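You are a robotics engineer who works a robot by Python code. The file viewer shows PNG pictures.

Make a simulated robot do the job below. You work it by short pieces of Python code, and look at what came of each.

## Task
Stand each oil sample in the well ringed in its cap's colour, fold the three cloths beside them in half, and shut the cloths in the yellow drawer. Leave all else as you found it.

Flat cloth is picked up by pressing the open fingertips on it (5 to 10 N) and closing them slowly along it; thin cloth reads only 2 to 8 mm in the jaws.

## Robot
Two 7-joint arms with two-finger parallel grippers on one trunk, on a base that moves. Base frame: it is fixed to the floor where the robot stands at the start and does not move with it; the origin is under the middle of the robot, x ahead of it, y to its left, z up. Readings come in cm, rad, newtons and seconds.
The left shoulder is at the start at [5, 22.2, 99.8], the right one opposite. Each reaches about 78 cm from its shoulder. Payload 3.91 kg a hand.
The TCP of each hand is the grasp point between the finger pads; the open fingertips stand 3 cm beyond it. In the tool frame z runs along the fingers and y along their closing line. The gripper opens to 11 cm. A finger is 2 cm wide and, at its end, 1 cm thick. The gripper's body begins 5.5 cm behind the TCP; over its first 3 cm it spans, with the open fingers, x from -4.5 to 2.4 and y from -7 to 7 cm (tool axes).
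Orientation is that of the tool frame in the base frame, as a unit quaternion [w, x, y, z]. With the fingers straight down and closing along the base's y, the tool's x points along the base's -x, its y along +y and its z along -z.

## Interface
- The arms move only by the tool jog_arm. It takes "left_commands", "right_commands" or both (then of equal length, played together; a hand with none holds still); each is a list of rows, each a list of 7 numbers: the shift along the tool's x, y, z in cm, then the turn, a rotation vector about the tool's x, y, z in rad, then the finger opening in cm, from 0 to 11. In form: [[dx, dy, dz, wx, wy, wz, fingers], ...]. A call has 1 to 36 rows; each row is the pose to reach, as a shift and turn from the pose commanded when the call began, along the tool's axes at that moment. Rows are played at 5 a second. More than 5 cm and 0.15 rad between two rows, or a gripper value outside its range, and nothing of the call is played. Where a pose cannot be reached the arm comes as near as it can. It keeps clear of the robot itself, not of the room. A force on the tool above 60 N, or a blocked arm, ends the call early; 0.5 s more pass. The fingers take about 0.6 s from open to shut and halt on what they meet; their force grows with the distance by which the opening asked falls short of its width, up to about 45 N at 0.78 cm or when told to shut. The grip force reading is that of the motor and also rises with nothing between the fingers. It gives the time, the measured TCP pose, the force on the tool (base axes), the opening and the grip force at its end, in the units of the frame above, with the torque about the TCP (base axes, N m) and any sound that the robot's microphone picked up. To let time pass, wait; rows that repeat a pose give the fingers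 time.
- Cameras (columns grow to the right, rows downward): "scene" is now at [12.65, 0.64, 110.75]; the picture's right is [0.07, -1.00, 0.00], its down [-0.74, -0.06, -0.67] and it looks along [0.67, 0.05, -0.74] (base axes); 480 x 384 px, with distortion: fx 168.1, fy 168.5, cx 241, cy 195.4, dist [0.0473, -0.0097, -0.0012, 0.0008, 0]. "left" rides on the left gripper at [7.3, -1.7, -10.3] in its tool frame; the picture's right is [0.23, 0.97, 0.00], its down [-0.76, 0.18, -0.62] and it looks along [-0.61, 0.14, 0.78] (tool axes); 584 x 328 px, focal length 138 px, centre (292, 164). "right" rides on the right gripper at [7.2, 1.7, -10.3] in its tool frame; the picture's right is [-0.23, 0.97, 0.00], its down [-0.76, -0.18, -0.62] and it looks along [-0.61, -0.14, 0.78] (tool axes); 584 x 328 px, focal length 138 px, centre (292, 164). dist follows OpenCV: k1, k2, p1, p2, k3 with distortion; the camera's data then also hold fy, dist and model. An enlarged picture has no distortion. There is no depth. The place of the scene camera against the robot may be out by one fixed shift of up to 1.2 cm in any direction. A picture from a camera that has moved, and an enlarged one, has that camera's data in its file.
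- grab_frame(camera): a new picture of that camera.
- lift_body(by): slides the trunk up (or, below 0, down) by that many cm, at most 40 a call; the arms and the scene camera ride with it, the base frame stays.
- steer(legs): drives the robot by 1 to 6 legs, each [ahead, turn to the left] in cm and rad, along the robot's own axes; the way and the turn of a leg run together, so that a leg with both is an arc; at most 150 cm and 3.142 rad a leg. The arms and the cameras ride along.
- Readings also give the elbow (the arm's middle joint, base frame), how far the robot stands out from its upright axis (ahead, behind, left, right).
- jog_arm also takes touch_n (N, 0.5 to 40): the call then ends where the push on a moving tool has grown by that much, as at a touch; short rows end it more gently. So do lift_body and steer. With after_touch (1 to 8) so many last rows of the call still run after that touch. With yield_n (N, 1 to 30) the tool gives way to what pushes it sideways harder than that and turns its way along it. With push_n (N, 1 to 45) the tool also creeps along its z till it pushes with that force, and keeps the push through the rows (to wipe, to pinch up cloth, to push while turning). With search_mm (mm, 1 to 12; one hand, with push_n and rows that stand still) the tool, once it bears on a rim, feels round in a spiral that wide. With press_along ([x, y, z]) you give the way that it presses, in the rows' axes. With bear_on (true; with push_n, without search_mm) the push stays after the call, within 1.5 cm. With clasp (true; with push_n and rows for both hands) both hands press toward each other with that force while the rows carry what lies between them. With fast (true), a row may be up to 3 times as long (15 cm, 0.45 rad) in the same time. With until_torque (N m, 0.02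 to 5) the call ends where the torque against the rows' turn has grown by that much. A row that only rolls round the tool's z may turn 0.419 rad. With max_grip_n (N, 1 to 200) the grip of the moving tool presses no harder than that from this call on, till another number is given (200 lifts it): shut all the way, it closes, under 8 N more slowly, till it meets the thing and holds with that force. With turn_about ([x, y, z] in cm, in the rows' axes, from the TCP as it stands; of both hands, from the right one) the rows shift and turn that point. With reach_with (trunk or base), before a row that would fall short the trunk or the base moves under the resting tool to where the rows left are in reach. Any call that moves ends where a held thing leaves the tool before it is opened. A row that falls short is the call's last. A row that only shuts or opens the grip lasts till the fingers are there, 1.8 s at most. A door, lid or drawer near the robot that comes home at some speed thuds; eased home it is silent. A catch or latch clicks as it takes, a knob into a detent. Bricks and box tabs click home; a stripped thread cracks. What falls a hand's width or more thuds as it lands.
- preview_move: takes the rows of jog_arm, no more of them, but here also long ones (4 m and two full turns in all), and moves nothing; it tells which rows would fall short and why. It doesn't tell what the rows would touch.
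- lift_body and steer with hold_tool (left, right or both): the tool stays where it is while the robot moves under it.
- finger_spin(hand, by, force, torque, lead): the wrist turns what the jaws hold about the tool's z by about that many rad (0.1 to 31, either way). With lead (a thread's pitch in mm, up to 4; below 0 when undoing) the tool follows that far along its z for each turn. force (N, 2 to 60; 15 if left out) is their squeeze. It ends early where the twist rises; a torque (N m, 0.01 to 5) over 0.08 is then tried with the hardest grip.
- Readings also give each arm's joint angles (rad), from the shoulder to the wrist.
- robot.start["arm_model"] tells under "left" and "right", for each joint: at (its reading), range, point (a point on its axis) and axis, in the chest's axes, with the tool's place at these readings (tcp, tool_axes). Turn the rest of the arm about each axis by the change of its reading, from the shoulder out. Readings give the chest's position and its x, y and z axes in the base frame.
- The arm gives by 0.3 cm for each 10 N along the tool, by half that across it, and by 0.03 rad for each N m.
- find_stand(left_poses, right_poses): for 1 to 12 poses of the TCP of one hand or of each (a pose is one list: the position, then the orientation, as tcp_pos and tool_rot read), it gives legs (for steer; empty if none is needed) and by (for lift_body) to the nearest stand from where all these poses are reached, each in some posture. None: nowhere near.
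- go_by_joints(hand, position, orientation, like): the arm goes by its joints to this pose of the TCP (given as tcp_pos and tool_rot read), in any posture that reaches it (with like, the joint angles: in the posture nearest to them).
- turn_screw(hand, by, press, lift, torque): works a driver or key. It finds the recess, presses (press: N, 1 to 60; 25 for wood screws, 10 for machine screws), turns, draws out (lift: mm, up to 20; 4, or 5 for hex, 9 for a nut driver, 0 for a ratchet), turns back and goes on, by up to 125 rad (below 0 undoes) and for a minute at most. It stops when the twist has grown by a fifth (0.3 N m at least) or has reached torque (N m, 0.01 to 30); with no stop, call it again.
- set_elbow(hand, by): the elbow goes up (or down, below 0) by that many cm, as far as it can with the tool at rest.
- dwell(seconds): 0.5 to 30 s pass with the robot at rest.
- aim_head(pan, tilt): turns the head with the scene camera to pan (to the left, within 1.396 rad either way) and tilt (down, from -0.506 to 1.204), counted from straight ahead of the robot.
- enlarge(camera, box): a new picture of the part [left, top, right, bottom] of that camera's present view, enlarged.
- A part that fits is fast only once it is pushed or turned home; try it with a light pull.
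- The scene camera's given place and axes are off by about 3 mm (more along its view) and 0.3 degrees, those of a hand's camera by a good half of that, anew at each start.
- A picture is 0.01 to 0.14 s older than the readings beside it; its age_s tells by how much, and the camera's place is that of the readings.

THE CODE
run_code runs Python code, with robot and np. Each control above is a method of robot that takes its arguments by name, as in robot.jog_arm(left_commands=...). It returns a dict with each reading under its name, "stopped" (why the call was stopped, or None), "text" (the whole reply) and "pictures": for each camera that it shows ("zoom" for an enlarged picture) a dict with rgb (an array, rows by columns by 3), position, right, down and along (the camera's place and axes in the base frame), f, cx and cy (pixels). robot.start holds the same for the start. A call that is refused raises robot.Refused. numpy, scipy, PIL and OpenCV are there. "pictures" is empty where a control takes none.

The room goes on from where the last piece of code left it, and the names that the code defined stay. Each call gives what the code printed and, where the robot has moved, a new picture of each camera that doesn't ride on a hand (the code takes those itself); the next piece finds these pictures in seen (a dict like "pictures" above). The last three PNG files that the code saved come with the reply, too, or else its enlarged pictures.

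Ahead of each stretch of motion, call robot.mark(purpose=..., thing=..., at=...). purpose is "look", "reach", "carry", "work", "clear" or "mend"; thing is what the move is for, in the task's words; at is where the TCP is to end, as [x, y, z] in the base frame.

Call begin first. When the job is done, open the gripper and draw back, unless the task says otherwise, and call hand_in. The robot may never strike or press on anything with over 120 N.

Request:
begin()

```text
The code runs in /workdir/runs/start0.
t: 0.0
left_tcp_pos: [44.21, 25.09, 96.48]
left_tool_rot: [0.0, 0.0, 1.0, 0.0]
left_wrist_force: [0.0, 0.0, 0.0]
left_moment: [0.0, 0.0, 0.0]
left_finger_gap: 11.0
left_gripper_force: 0.0
left_joint angles: [2.168, 0.864, -1.869, 1.669, -1.178, 1.7, -2.37]
left_elbow: [22.5, 43.6, 111.0]
right_tcp_pos: [32.7, -9.91, 97.83]
right_tool_rot: [0.002, 0.001, 1.0, -0.001]
right_wrist_force: [0.0, 0.0, 0.0]
right_moment: [0.0, 0.0, 0.0]
right_finger_gap: 11.0
right_gripper_force: 0.1
right_joint angles: [1.984, 0.611, -1.415, 2.012, -1.091, 1.766, -1.663]
right_elbow: [28.3, -37.7, 110.4]
trunk travel left (down, up): [-24.0, 24.2]
robot x, y, heading: [0.03, 0.43, -0.002]
stands out: [49.0, 29.0, 50.0, 44.0]
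chest position: [-0.0, -0.0, 99.82]
chest axes: [[1.0, 0.0, 0.0], [0.0, 1.0, 0.0], [0.0, 0.0, 1.0]]
head pan, tilt: [0.073, 0.84]
at 0 s; pictures: scene
```

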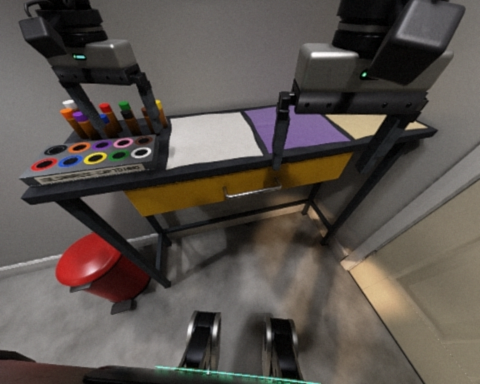

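```python
import numpy as np, cv2, os
from PIL import Image
print(robot.start.keys())
print(robot.start['text'] if 'text' in robot.start else '')
for k,v in robot.start['pictures'].items():
    print(k, {a:(b if a!='rgb' else b.shape) for a,b in v.items()})
print(robot.start['arm_model'])
r=robot.grab_frame(camera='left'); L0=r['pictures']['left']
r=robot.grab_frame(camera='right'); R0=r['pictures']['right']
print(r['text'])
def save(p,name,s=1):
    im=Image.fromarray(p['rgb'] if isinstance(p,dict) else p)
    if s!=1: im=im.resize((int(im.width*s),int(im.height*s)),Image.LANCZOS)
    im.save(name)
save(L0,'L0.png',2); save(R0,'R0.png',2)
r=robot.grab_frame(camera='scene'); S0=r['pictures']['scene']
save(S0,'S0.png',3)
print(os.getcwd())
```

```text
dict_keys(['stopped', 'text', 't', 'left_tcp_pos', 'left_tool_rot', 'left_wrist_force', 'left_moment', 'left_finger_gap', 'left_gripper_force', 'left_joint angles', 'left_elbow', 'right_tcp_pos', 'right_tool_rot', 'right_wrist_force', 'right_moment', 'right_finger_gap', 'right_gripper_force', 'right_joint angles', 'right_elbow', 'trunk travel left (down, up)', 'robot x, y, heading', 'stands out', 'chest position', 'chest axes', 'head pan, tilt', 'pictures', 'arm_model'])
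t: 0.0
left_tcp_pos: [44.21, 25.09, 96.48]
left_tool_rot: [0.0, 0.0, 1.0, 0.0]
left_wrist_force: [0.0, 0.0, 0.0]
left_moment: [0.0, 0.0, 0.0]
left_finger_gap: 11.0
left_gripper_force: 0.0
left_joint angles: [2.168, 0.864, -1.869, 1.669, -1.178, 1.7, -2.37]
left_elbow: [22.5, 43.6, 111.0]
right_tcp_pos: [32.7, -9.91, 97.83]
right_tool_rot: [0.002, 0.001, 1.0, -0.001]
right_wrist_force: [0.0, 0.0, 0.0]
right_moment: [0.0, 0.0, 0.0]
right_finger_gap: 11.0
right_gripper_force: 0.1
right_joint angles: [1.984, 0.611, -1.415, 2.012, -1.091, 1.766, -1.663]
right_elbow: [28.3, -37.7, 110.4]
trunk travel left (down, up): [-24.0, 24.2]
robot x, y, heading: [0.03, 0.43, -0.002]
stands out: [49.0, 29.0, 50.0, 44.0]
chest position: [-0.0, -0.0, 99.82]
chest axes: [[1.0, 0.0, 0.0], [0.0, 1.0, 0.0], [0.0, 0.0, 1.0]]
head pan, tilt: [0.073, 0.84]
scene {'position': array([ 12.65,   0.64, 110.75]), 'right': array([ 0.0739, -0.9973,  0.    ]), 'down': array([-0.7418, -0.055 , -0.6683]), 'along': array([ 0.6665,  0.0494, -0.7439]), 'f': 168.1, 'cx': 241.0, 'cy': 195.4, 'fy': 168.5, 'dist': array([ 0.0473, -0.0097, -0.0012,  0.0008,  0.    ]), 'model': 'radial', 'age_s': 0.028, 'rgb': (384, 480, 3)}
right {'position': array([ 25.38,  -8.14, 108.24]), 'right': array([ 0.2317,  0.9728, -0.0014]), 'down': array([ 0.7593, -0.18  ,  0.6254]), 'along': array([ 0.6081, -0.146 , -0.7803]), 'f': 138.4, 'cx': 292.0, 'cy': 164.0, 'age_s': 0.032, 'rgb': (328, 584, 3)}
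left {'position': array([ 36.92,  23.39, 106.78]), 'right': array([-2.252e-01,  9.744e-01, -8.000e-04]), 'down': array([0.7616, 0.1766, 0.6236]), 'along': array([ 0.6077,  0.1397, -0.7818]), 'f': 138.4, 'cx': 292.0, 'cy': 164.0, 'age_s': 0.041, 'rgb': (328, 584, 3)}
{'left': {'at': [2.167, 0.86464, -1.86855, 1.66871, -1.1788, 1.69925, -2.36963], 'range': [[-1.15192, 2.96706], [-0.40143, 2.56563], [-2.56563, 2.56563], [0.03491, 2.51327], [-2.86234, 2.86234], [-2.00713, 2.00713], [-3.00197, 3.00197]], 'point': [[5.0, 15.78, 0.0], [5.0, 22.22, 0.0], [9.79, 29.02, 3.25], [22.51, 43.63, 11.17], [30.28, 38.65, 13.12], [44.19, 25.1, 15.66], [44.2, 25.1, 10.16]], 'axis': [[0.0, -1.0, 0.0], [-0.5615, 0.0, 0.8275], [-0.5369, -0.7609, -0.3643], [0.3521, 0.1903, -0.9164], [-0.7105, 0.6917, -0.1293], [0.6975, 0.7165, 0.0], [-0.0008, 0.0008, 1.0]], 'slides': [False, False, False, False, False, False, False], 'tcp': [44.21, 25.09, -3.34], 'tool_axes': [[-1.0, 0.0001, -0.0008], [0.0001, 1.0, -0.0008], [0.0008, -0.0008, -1.0]]}, 'right': {'at': [1.98409, 0.61017, -1.41564, 2.01202, -1.09135, 1.76697, -1.66295], 'range': [[-1.15192, 2.96706], [-0.40143, 2.56563], [-2.56563, 2.56563], [0.03491, 2.51327], [-2.86234, 2.86234], [-2.00713, 2.00713], [-3.00197, 3.00197]], 'point': [[5.0, -15.78, 0.0], [5.0, -22.22, 0.0], [11.7, -27.34, 2.94], [28.25, -37.66, 10.53], [30.85, -29.0, 13.22], [32.65, -9.87, 17.0], [32.67, -9.88, 11.5]], 'axis': [[0.0, -1.0, 0.0], [0.4016, 0.0, -0.9158], [0.7506, -0.573, 0.3291], [-0.4779, -0.1267, 0.8692], [0.0922, 0.9769, 0.193], [-0.9955, 0.0945, -0.0029], [0.0027, -0.0022, -1.0]], 'slides': [False, False, False, False, False, False, False], 'tcp': [32.7, -9.91, -2.0], 'tool_axes': [[-1.0, 0.0026, -0.0027], [0.0026, 1.0, -0.0022], [0.0027, -0.0022, -1.0]]}}
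taken
/workdir/runs/start0
at 0 s; pictures: L0.png, R0.png, S0.png
```

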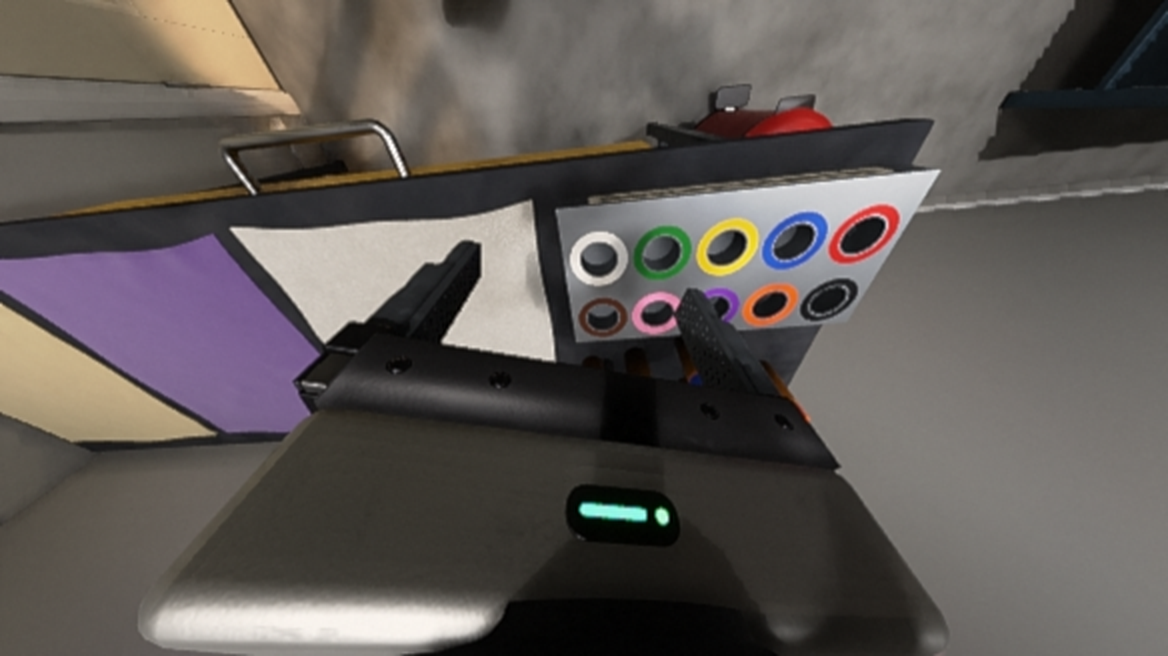

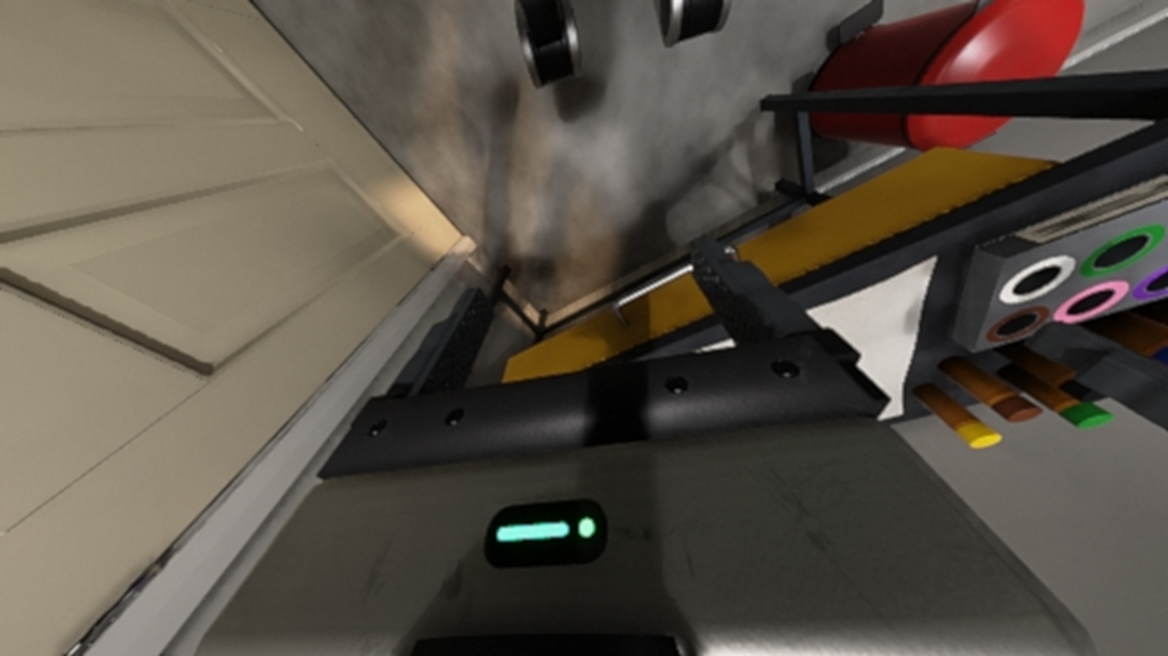

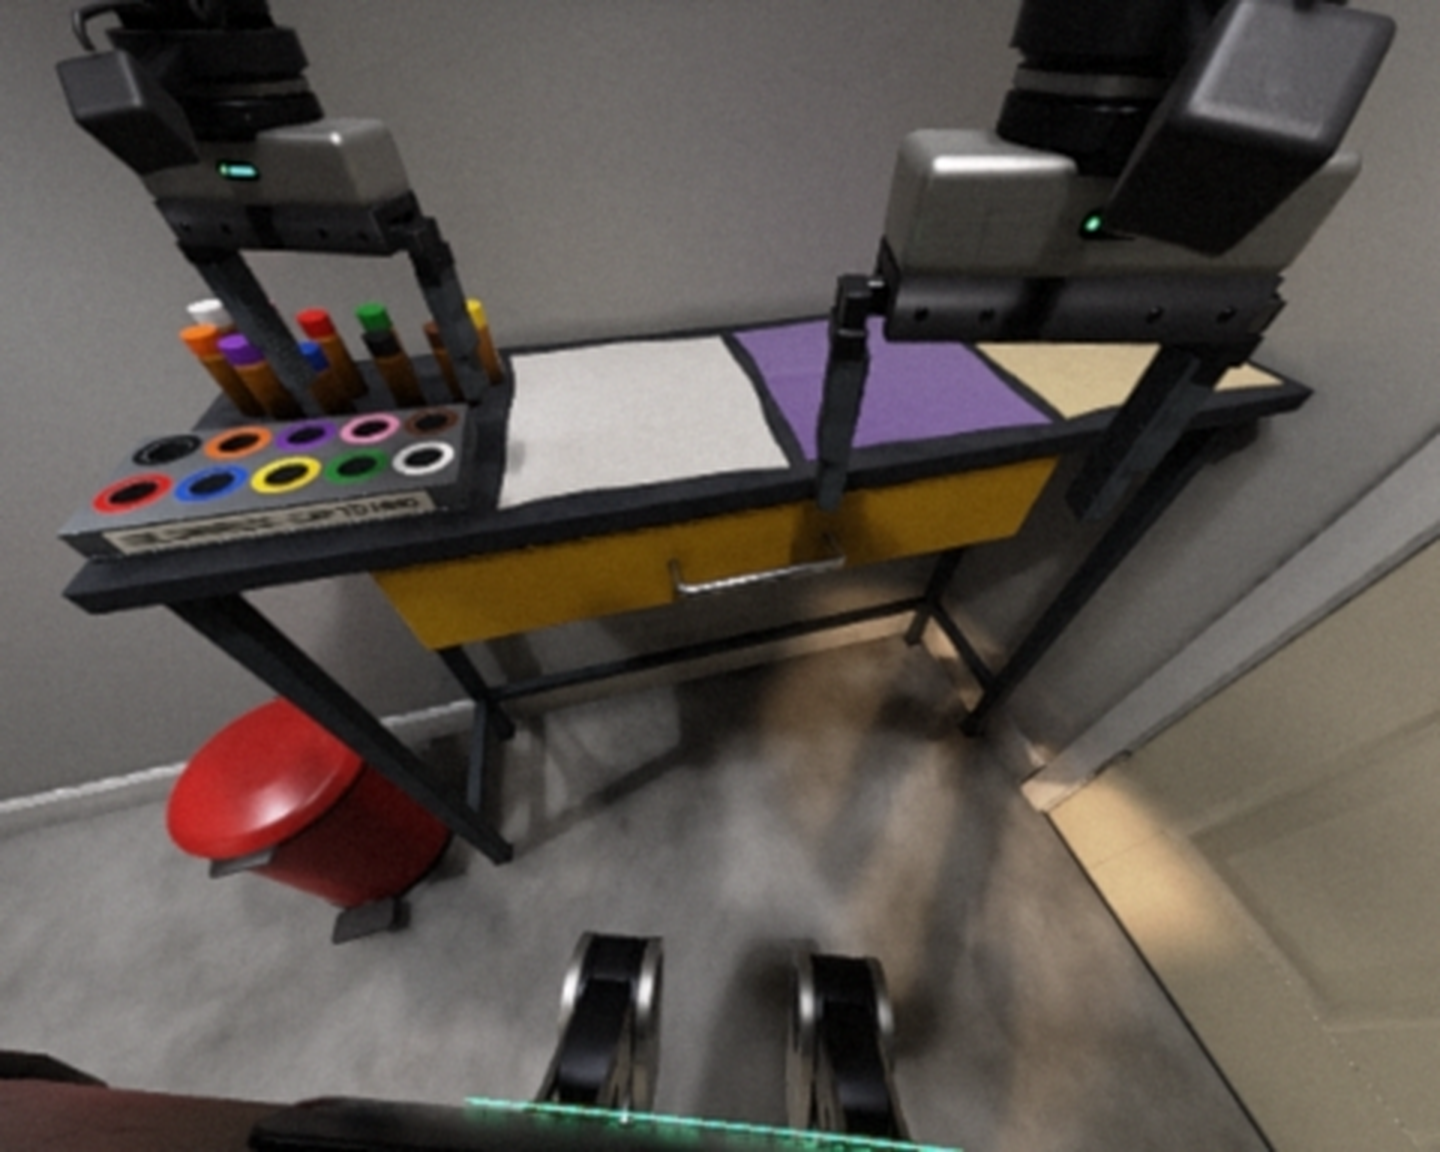

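```python
def zoom(cam,box,name=None):
    r=robot.enlarge(camera=cam,box=box); p=r['pictures']['zoom']
    if name: save(p,name)
    print(name,{a:(b if a!='rgb' else b.shape) for a,b in p.items()})
    return p
Z1=zoom('scene',[10,85,180,205],'Z1.png')
Z2=zoom('scene',[50,90,175,160],'Z2.png')
Z3=zoom('left',[265,50,485,210],'Z3.png')
```

```text
Z1.png {'position': array([ 12.65,   0.64, 110.75]), 'right': array([ 0.0739, -0.9973,  0.    ]), 'down': array([-0.7418, -0.055 , -0.6683]), 'along': array([ 0.6665,  0.0494, -0.7439]), 'f': 502.8, 'cx': 658.4, 'cy': 338.4, 'age_s': 0.028, 'rgb': (384, 480, 3)}
Z2.png {'position': array([ 12.65,   0.64, 110.75]), 'right': array([ 0.0739, -0.9973,  0.    ]), 'down': array([-0.7418, -0.055 , -0.6683]), 'along': array([ 0.6665,  0.0494, -0.7439]), 'f': 678.9, 'cx': 740.6, 'cy': 467.3, 'age_s': 0.028, 'rgb': (384, 480, 3)}
Z3.png {'position': array([ 36.92,  23.39, 106.78]), 'right': array([-2.252e-01,  9.744e-01, -8.000e-04]), 'down': array([0.7616, 0.1766, 0.6236]), 'along': array([ 0.6077,  0.1397, -0.7818]), 'f': 283.8, 'cx': 121.9, 'cy': 233.7, 'age_s': 0.041, 'rgb': (328, 584, 3)}
at 0 s; pictures: Z1.png, Z2.png, Z3.png
```

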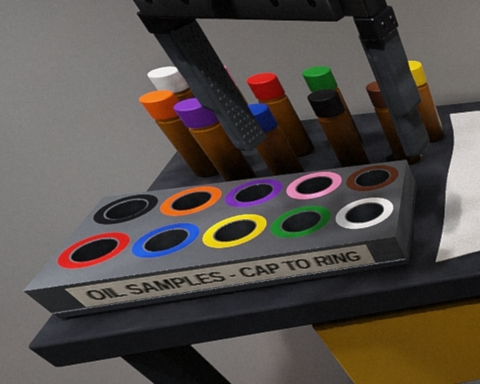

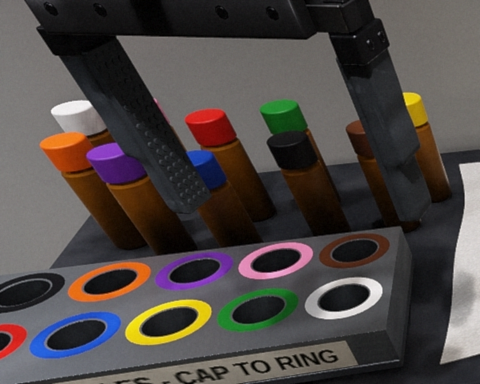

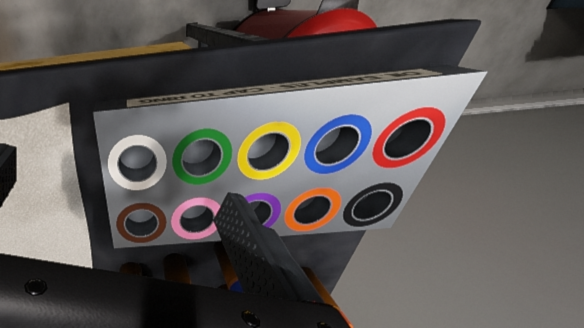

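```python
def ray(p,u,v):
    if 'dist' in p:
        K=np.array([[p['f'],0,p['cx']],[0,p.get('fy',p['f']),p['cy']],[0,0,1]])
        x,y=cv2.undistortPoints(np.array([[[u,v]]],float),K,np.array(p['dist']))[0,0]
    else:
        x=(u-p['cx'])/p['f']; y=(v-p['cy'])/p.get('fy',p['f'])
    d=np.array(p['along'])+x*np.array(p['right'])+y*np.array(p['down'])
    return np.array(p['position'],float), d/np.linalg.norm(d)
def onz(p,u,v,z):
    o,d=ray(p,u,v); return o+d*(z-o[2])/d[2]
def tri(*obs):
    A=np.zeros((3,3));b=np.zeros(3);rs=[]
    for p,u,v in obs:
        o,d=ray(p,u,v);M=np.eye(3)-np.outer(d,d);A+=M;b+=M@o;rs.append((o,M))
    X=np.linalg.solve(A,b)
    return X,[round(float(np.linalg.norm(M@(X-o))),2) for o,M in rs]
def proj(p,X):
    X=np.atleast_2d(np.array(X,float))-np.array(p['position'])
    c=np.stack([X@np.array(p['right']),X@np.array(p['down']),X@np.array(p['along'])],1)
    x=c[:,0]/c[:,2];y=c[:,1]/c[:,2]
    if 'dist' in p:
        k1,k2,p1,p2,k3=p['dist'];r2=x*x+y*y;f=1+k1*r2+k2*r2**2+k3*r2**3
        x,y=x*f+2*p1*x*y+p2*(r2+2*x*x), y*f+p1*(r2+2*y*y)+2*p2*x*y
    return np.stack([p['cx']+p['f']*x,p['cy']+p.get('fy',p['f'])*y],1)
np.set_printoptions(precision=2,suppress=True,linewidth=160)
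def zoom(cam,box,name=None,s=2):
    r=robot.enlarge(camera=cam,box=box); p=r['pictures']['zoom']
    if name: save(p,name,s)
    return p
Z4=zoom('right',[450,110,584,230],'Z4.png')
save(Z2,'Z2b.png',2); save(Z3,'Z3b.png',2)
```

```text
at 0 s; pictures: Z4.png, Z2b.png, Z3b.png
```

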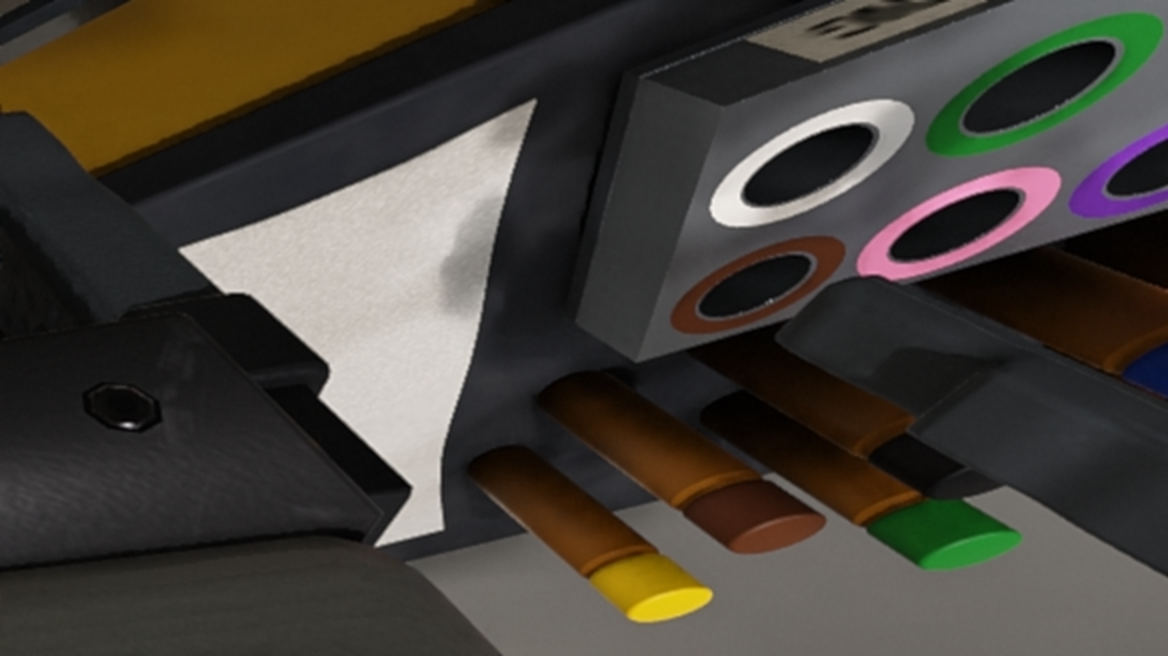

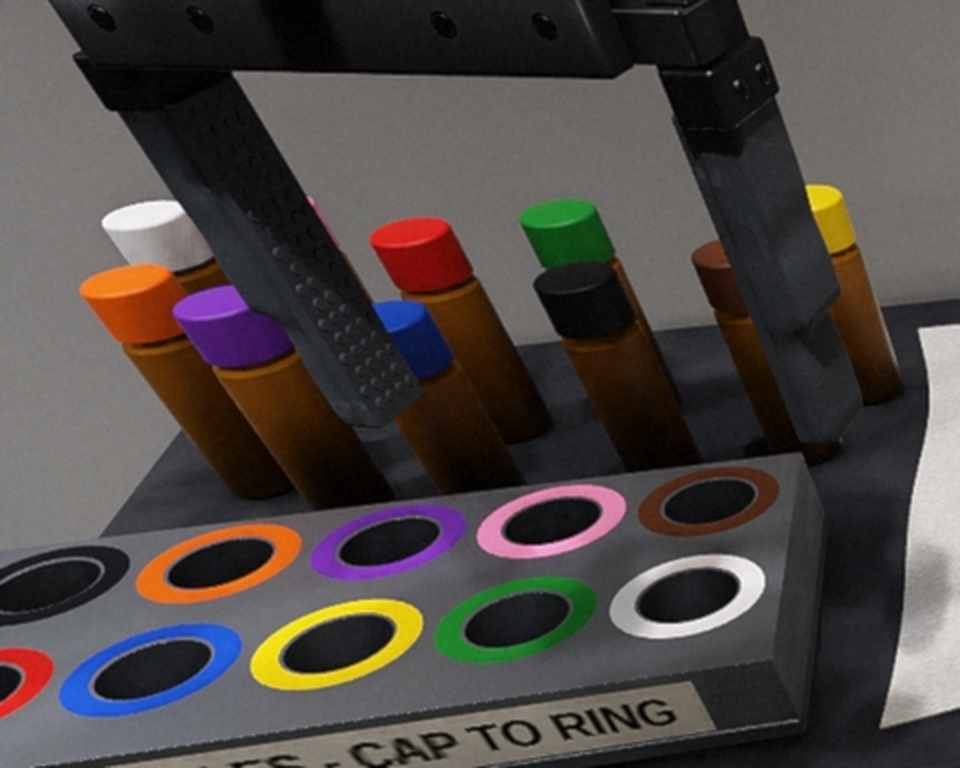

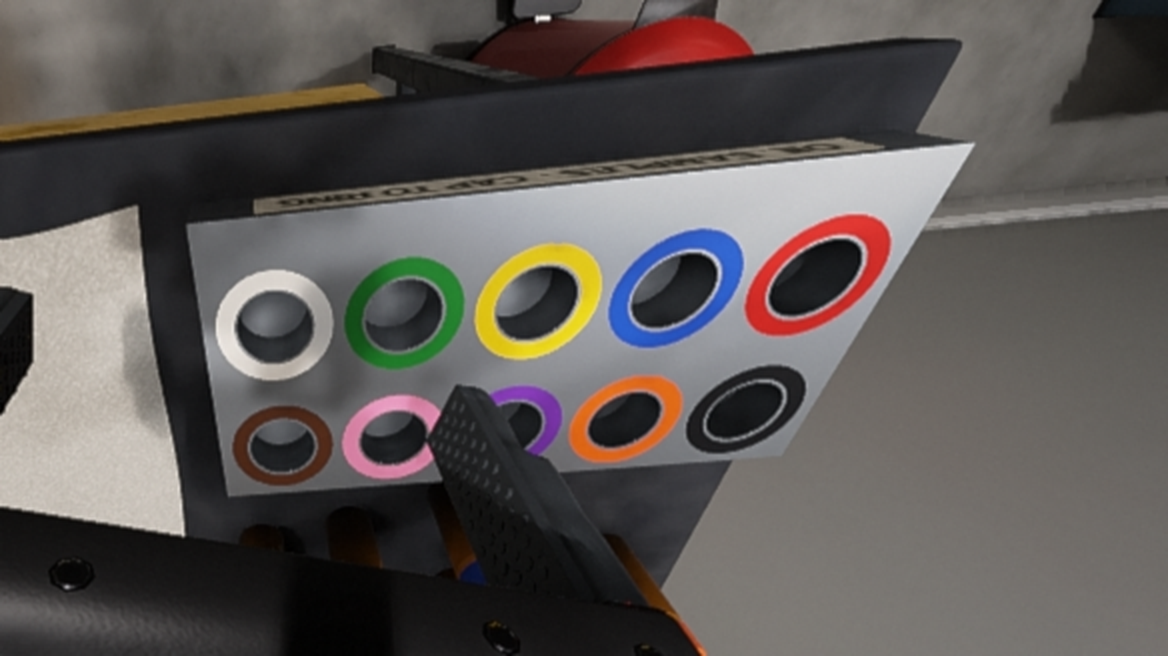

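```python
h=lambda p,u,v:(p,u/2-0.25,v/2-0.25)
print('white well',tri(h(Z2,688,595),h(Z3,274,325),h(Z4,811,164)))
print('green well',tri(h(Z2,517,620),h(Z3,405,313),h(Z4,1043,86)))
print('brown well',tri(h(Z2,709,501),h(Z3,283,445),h(Z4,757,285)))
print('pink well',tri(h(Z2,552,521),h(Z3,394,437),h(Z4,958,224)))
print('yellow well',tri(h(Z2,338,644),h(Z3,538,302)))
print('blue well',tri(h(Z2,152,670),h(Z3,675,289)))
print('orange well',tri(h(Z2,219,563),h(Z3,625,419)))
print('cloth corner',tri(h(Z2,881,728),h(Z3,138,206),h(Z4,536,99)))
print('cloth corner far',tri(h(Z2,919,327),h(Z4,443,530)))
print('green cap',tri(h(Z2,559,213),h(Z4,970,550)))
print('yellow cap',tri(h(Z2,812,197),h(Z4,669,604)))
print('rack top corner near right',tri(h(Z2,773,661),h(Z3,187,224),h(Z4,724,106)))
print('rack top corner far right',tri(h(Z2,802,453),h(Z3,229,496),h(Z4,637,360)))
print('rack bottom near right',tri(h(Z2,802,722),h(Z4,640,77)))
```

```text
white well (array([45.26, 26.47, 87.48]), [0.19, 0.08, 0.15])
green well (array([43.74, 30.92, 87.47]), [0.15, 0.08, 0.09])
brown well (array([50.47, 28.24, 87.45]), [0.22, 0.11, 0.19])
pink well (array([48.94, 32.65, 87.49]), [0.2, 0.1, 0.14])
yellow well (array([42.2 , 35.33, 87.53]), [0.14, 0.14])
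blue well (array([40.73, 39.82, 87.44]), [0.15, 0.15])
orange well (array([45.85, 41.5 , 87.52]), [0.18, 0.18])
cloth corner (array([43.19, 20.85, 84.42]), [0.21, 0.06, 0.17])
cloth corner far (array([72.35, 30.69, 83.34]), [0.0, 0.0])
green cap (array([63.22, 38.47, 91.39]), [0.07, 0.07])
yellow cap (array([65.19, 29.68, 91.44]), [0.04, 0.04])
rack top corner near right (array([42.56, 22.81, 87.3 ]), [0.17, 0.06, 0.12])
rack top corner far right (array([53.91, 26.64, 87.32]), [0.23, 0.11, 0.19])
rack bottom near right (array([43.  , 23.31, 84.65]), [0.09, 0.09])
at 0 s; pictures: none, as the robot has not moved
```

```python
ZA=zoom('scene',[150,90,300,210],'ZA.png')
ZB=zoom('scene',[280,80,450,200],'ZB.png')
ZC=zoom('scene',[110,140,370,240],'ZC.png')
```

```text
at 0 s; pictures: ZA.png, ZB.png, ZC.png
```

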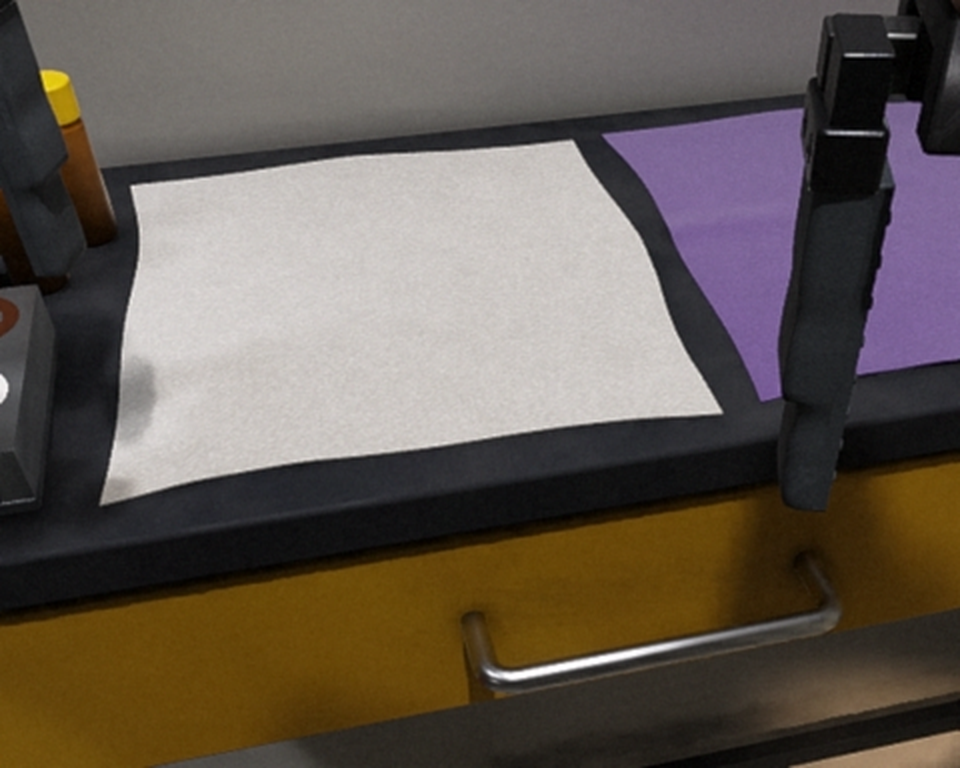

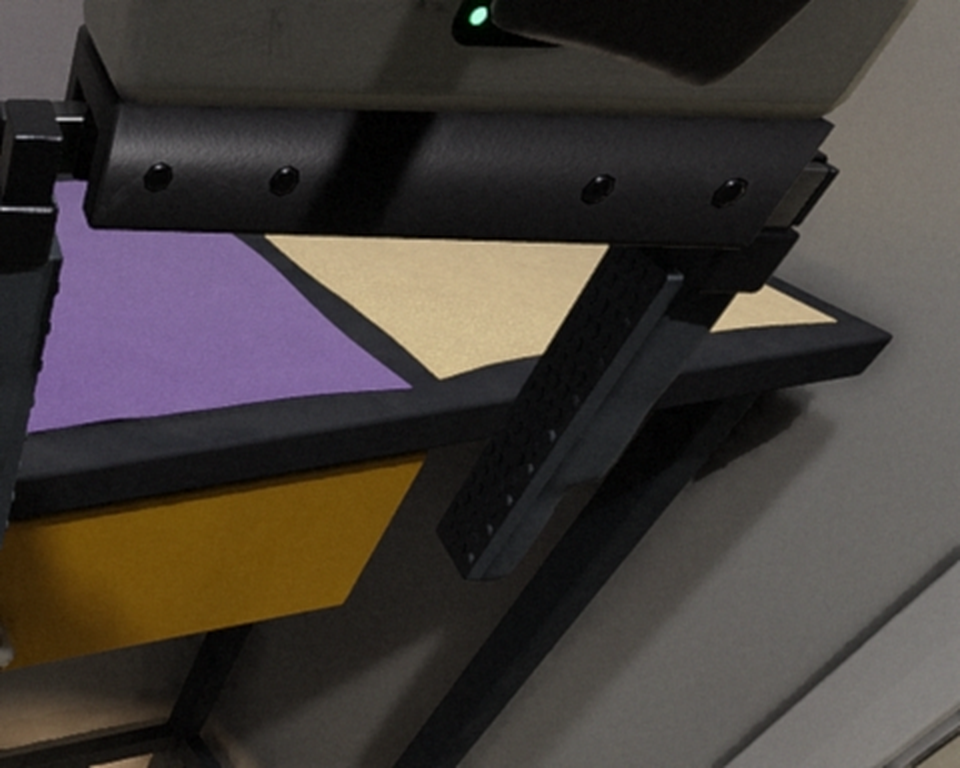

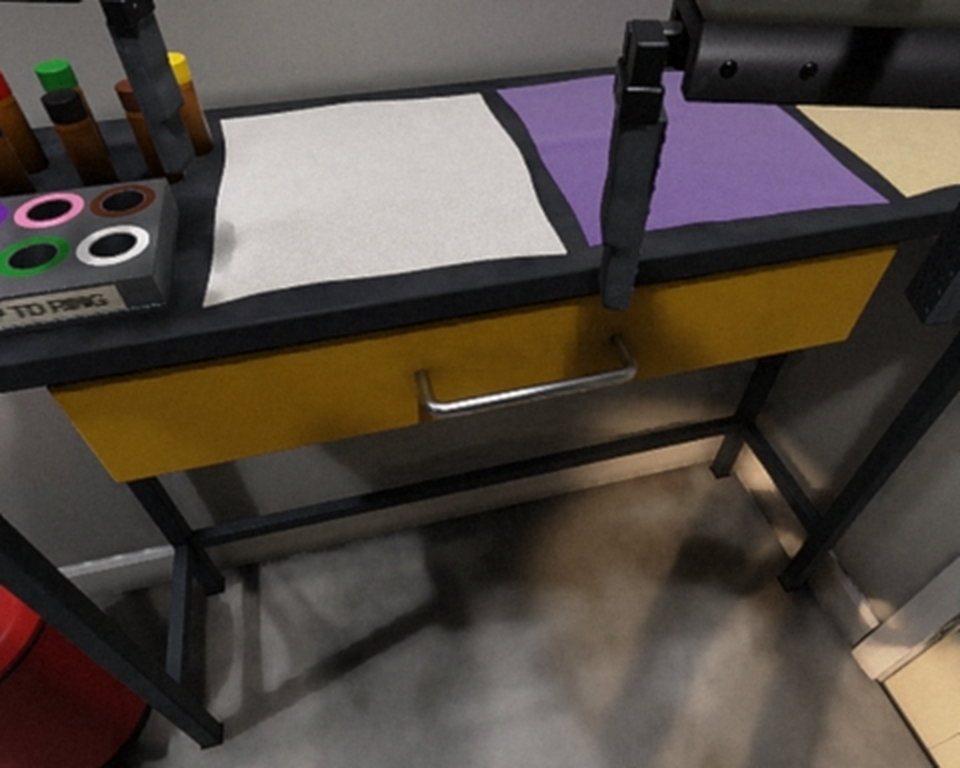

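```python
ZD=zoom('left',[95,40,285,147],'ZD.png')
ZE=zoom('left',[0,95,200,240],'ZE.png')
ZF=zoom('right',[225,90,400,200],'ZF.png')
```

```text
at 0 s; pictures: ZD.png, ZE.png, ZF.png
```

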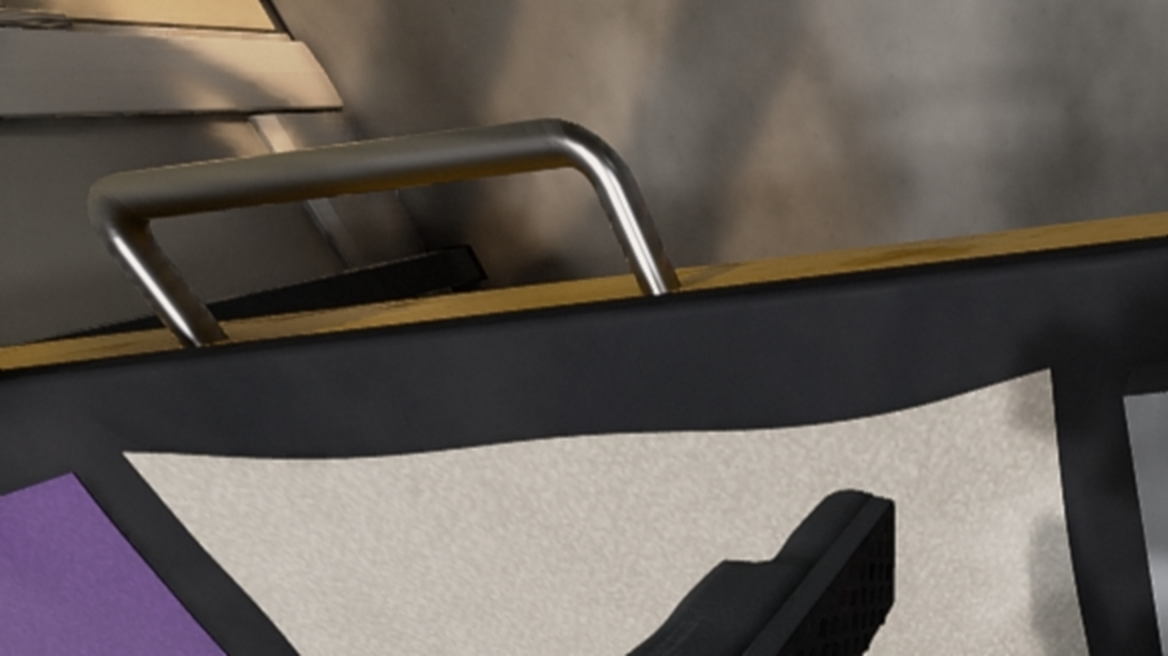

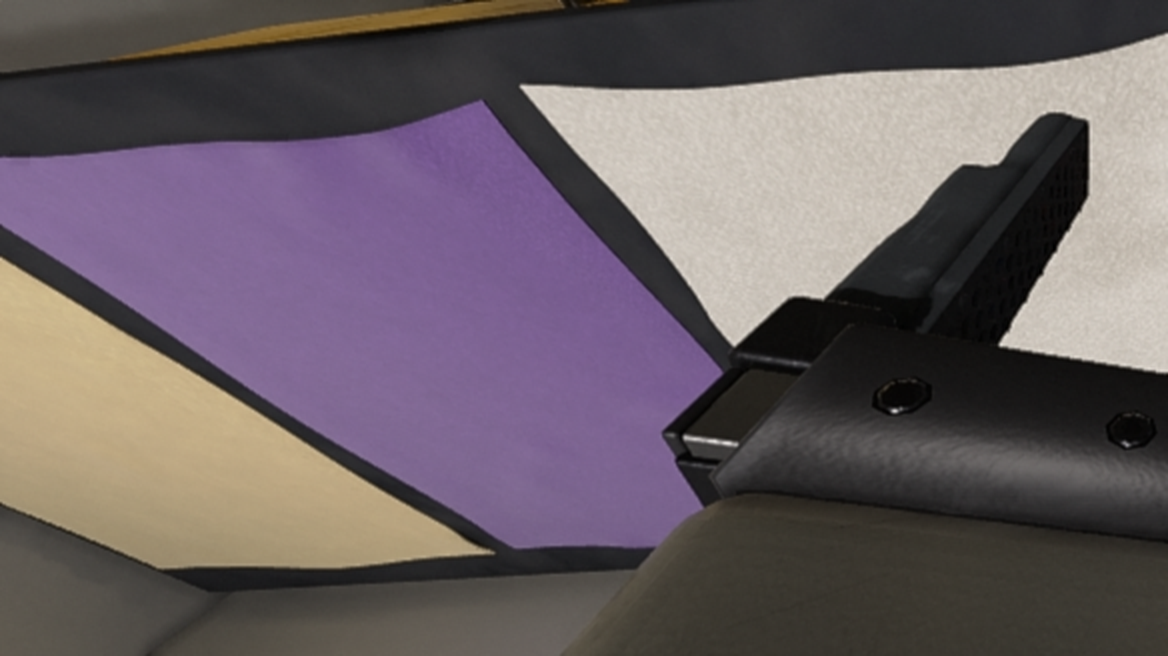

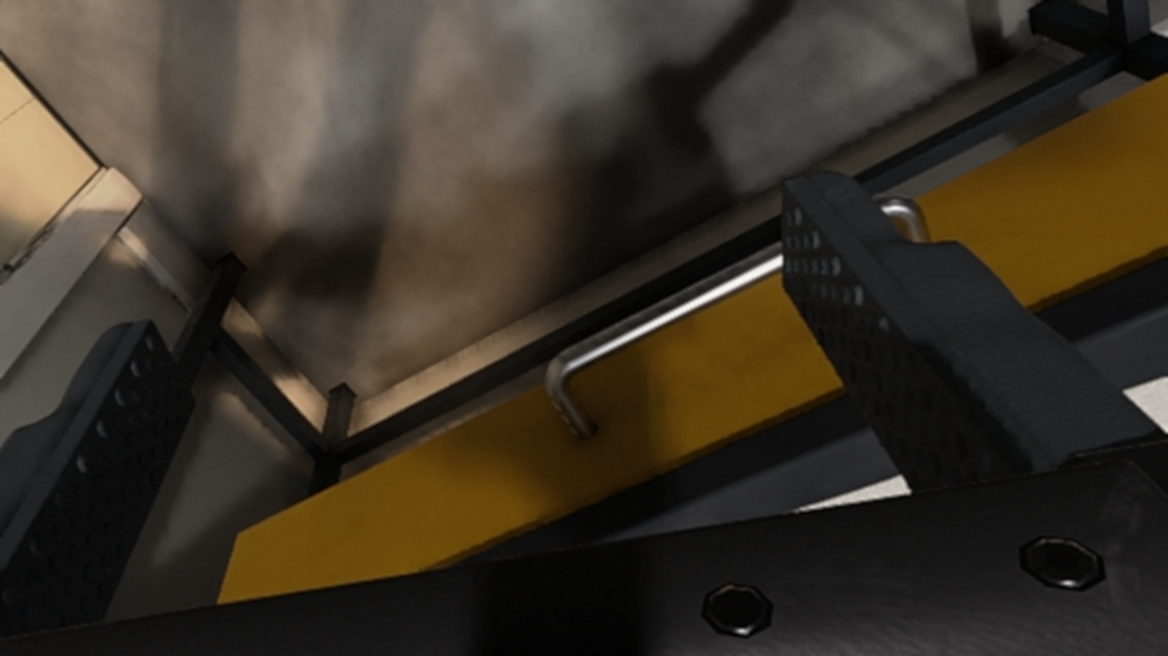

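```python
TH=np.arctan2(1.52,4.45)
def Rz(a): return np.array([[np.cos(a),-np.sin(a),0],[np.sin(a),np.cos(a),0],[0,0,1]])
tb=lambda X:Rz(-TH)@np.array(X,float)
bt=lambda X:Rz(TH)@np.array(X,float)
def T(n,*o):
    X,e=tri(*o); print(n,X,e,'bench',tb(X)); return X
print(TH)
T('white near R',h(ZA,723,413),h(ZD,123,452))
T('white near L',h(ZA,101,505),h(ZD,1050,369),h(Z4,536,99))
T('purple near L',h(ZA,762,402),h(ZD,73,473))
T('handle L',h(ZA,495,682),h(ZD,578,140),h(ZF,908,203))
T('handle R',h(ZA,832,620),h(ZD,103,197),h(ZF,553,367))
T('handle root R',h(ZA,805,560),h(ZF,583,430))
T('drawer bottom R',h(ZB,343,604),h(ZF,239,532))
T('leg front R',h(ZC,793,587),h(ZF,232,257))
T('leg back R',h(ZC,720,476),h(ZF,342,385))
for n,p,u,v in [('white far L',ZA,131,185),('white far R',ZA,574,140),('purple far L',ZA,603,134),('purple near R',ZB,413,387),('tan near L',ZB,440,379),('tan near R',ZB,838,321),('table near R',ZB,892,337),('purple far R',ZE,511,548),('tan far L',ZE,496,552),('tan far R',ZE,160,568),('table far R',ZE,210,590),('table near L',Z3,961,41),('table edge far',ZA,400,142),('table edge near',ZA,400,503),('table edge near',ZD,600,303),('table L',Z2,183,432)]:
    X=onz(*h(p,u,v),84.3); print(n,X,tb(X))
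for n,u,v in [('door frame',1030,790),('floor wall far',930,630),('door floor',1270,1150),('leg FL',503,860),('leg BL',508,738),('bin pedal',335,940),('wheelL',625,940),('wheelR',845,960),('left skirting',0,835)]:
    X=onz(S0,u/3,v/3,0); print(n,X,tb(X))
for n,X in dict(white=[45.26,26.47,87.5],green=[43.74,30.92,87.5],yellow=[42.2,35.33,87.5],blue=[40.73,39.82,87.5],brown=[50.47,28.24,87.5],pink=[48.94,32.65,87.5],orange=[45.85,41.5,87.5]).items(): print(n,tb(X))
for n,u,v in [('orange',129,282),('white',150,217),('purple',222,302),('red',412,232),('blue',395,316),('green',559,213),('black',574,281),('brown',724,254),('yellow',812,197),('pink',280,210)]:
    X=onz(*h(Z2,u,v),91.4); print(n,X,tb(X))
```

```text
0.3291478639854616
white near R [50.52 -2.35 84.7 ] [0.04, 0.04] bench [ 47.05 -18.56  84.7 ]
white near L [43.19 20.83 84.43] [0.21, 0.06, 0.17] bench [47.6   5.75 84.43]
purple near L [51.47 -3.98 84.67] [0.04, 0.04] bench [ 47.42 -20.4   84.67]
handle L [42.19  6.17 76.79] [0.26, 0.1, 0.19] bench [41.92 -7.8  76.79]
handle R [47.12 -8.5  76.26] [0.58, 0.09, 0.54] bench [ 41.84 -23.27  76.26]
handle root R [52.85 -7.79 74.43] [0.53, 0.53] bench [ 47.5  -24.46  74.43]
drawer bottom R [ 58.54 -30.05  70.95] [0.6, 0.6] bench [ 45.69 -47.36  70.95]
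leg front R [ 66.16 -48.97   8.07] [0.25, 0.25] bench [ 46.78 -67.72   8.07]
leg back R [ 92.2  -42.63   3.41] [0.67, 0.67] bench [ 73.47 -70.15   3.41]
white far L [70.18 29.62 84.3 ] [75.98  5.34 84.3 ]
white far R [77.85  5.9  84.3 ] [ 75.58 -19.58  84.3 ]
purple far L [78.82  4.26 84.3 ] [ 75.97 -21.44  84.3 ]
purple near R [ 59.9 -27.7  84.3] [ 47.73 -45.57  84.3 ]
tan near L [ 60.77 -29.32  84.3 ] [ 48.03 -47.39  84.3 ]
tan near R [ 68.51 -53.01  84.3 ] [ 47.7  -72.31  84.3 ]
table near R [ 66.9  -54.76  84.3 ] [ 45.61 -73.44  84.3 ]
purple far R [ 85.68 -20.02  84.3 ] [ 74.61 -46.64  84.3 ]
tan far L [ 86.47 -21.26  84.3 ] [ 74.96 -48.07  84.3 ]
tan far R [ 94.01 -44.79  84.3 ] [ 74.48 -72.78  84.3 ]
table far R [ 96.87 -44.    84.3 ] [ 77.45 -72.95  84.3 ]
table near L [32.44 45.61 84.3 ] [45.44 32.67 84.3 ]
table edge far [76.83 15.98 84.3 ] [77.87 -9.71 84.3 ]
table edge near [44.39  9.9  84.3 ] [45.21 -4.98 84.3 ]
table edge near [44.14 10.2  84.3 ] [45.06 -4.62 84.3 ]
table L [59.05 55.2  84.3 ] [73.73 33.15 84.3 ]
door frame [ 58.5  -61.57   0.  ] [ 35.46 -77.17   0.  ]
floor wall far [100.08 -49.27   0.  ] [ 78.78 -78.97   0.  ]
door floor [  9.37 -78.07   0.  ] [-16.37 -76.91   0.  ]
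leg FL [36.79 45.74  0.  ] [49.6  31.39  0.  ]
leg BL [61.36 53.98  0.  ] [75.51 31.24  0.  ]
bin pedal [22.75 70.45  0.  ] [44.3  59.31  0.  ]
wheelL [25.79 19.24  0.  ] [30.63  9.87  0.  ]
wheelR [ 25.92 -19.74   0.  ] [ 18.15 -27.06   0.  ]
left skirting [ 35.4  145.42  -0.  ] [ 80.51 126.17  -0.  ]
white [51.39 10.42 87.5 ]
green [51.39 15.12 87.5 ]
yellow [51.35 19.79 87.5 ]
blue [51.41 24.52 87.5 ]
brown [56.89 10.41 87.5 ]
pink [56.87 15.08 87.5 ]
orange [56.8  24.45 87.5 ]
orange [56.15 49.62 91.4 ] [69.18 28.81 91.4 ]
white [61.53 53.   91.4 ] [75.36 30.27 91.4 ]
purple [54.9  45.41 91.4 ] [66.63 25.23 91.4 ]
red [60.92 42.64 91.4 ] [71.43 20.66 91.4 ]
blue [54.31 39.09 91.4 ] [64.03 19.43 91.4 ]
green [63.   38.31 91.4 ] [72.   15.89 91.4 ]
black [57.34 34.69 91.4 ] [65.47 14.3  91.4 ]
brown [59.87 30.64 91.4 ] [66.56  9.64 91.4 ]
yellow [65.18 29.68 91.4 ] [71.28  7.02 91.4 ]
pink [62.51 48.71 91.4 ] [74.9  25.89 91.4 ]
at 0 s; pictures: none, as the robot has not moved
```

```python
ZG=zoom('scene',[270,180,380,290],'ZG.png')
ZH=zoom('scene',[110,200,230,300],'ZH.png')
ZI=zoom('right',[230,0,400,90],'ZI.png')
```

```text
at 0 s; pictures: ZG.png, ZH.png, ZI.png
```

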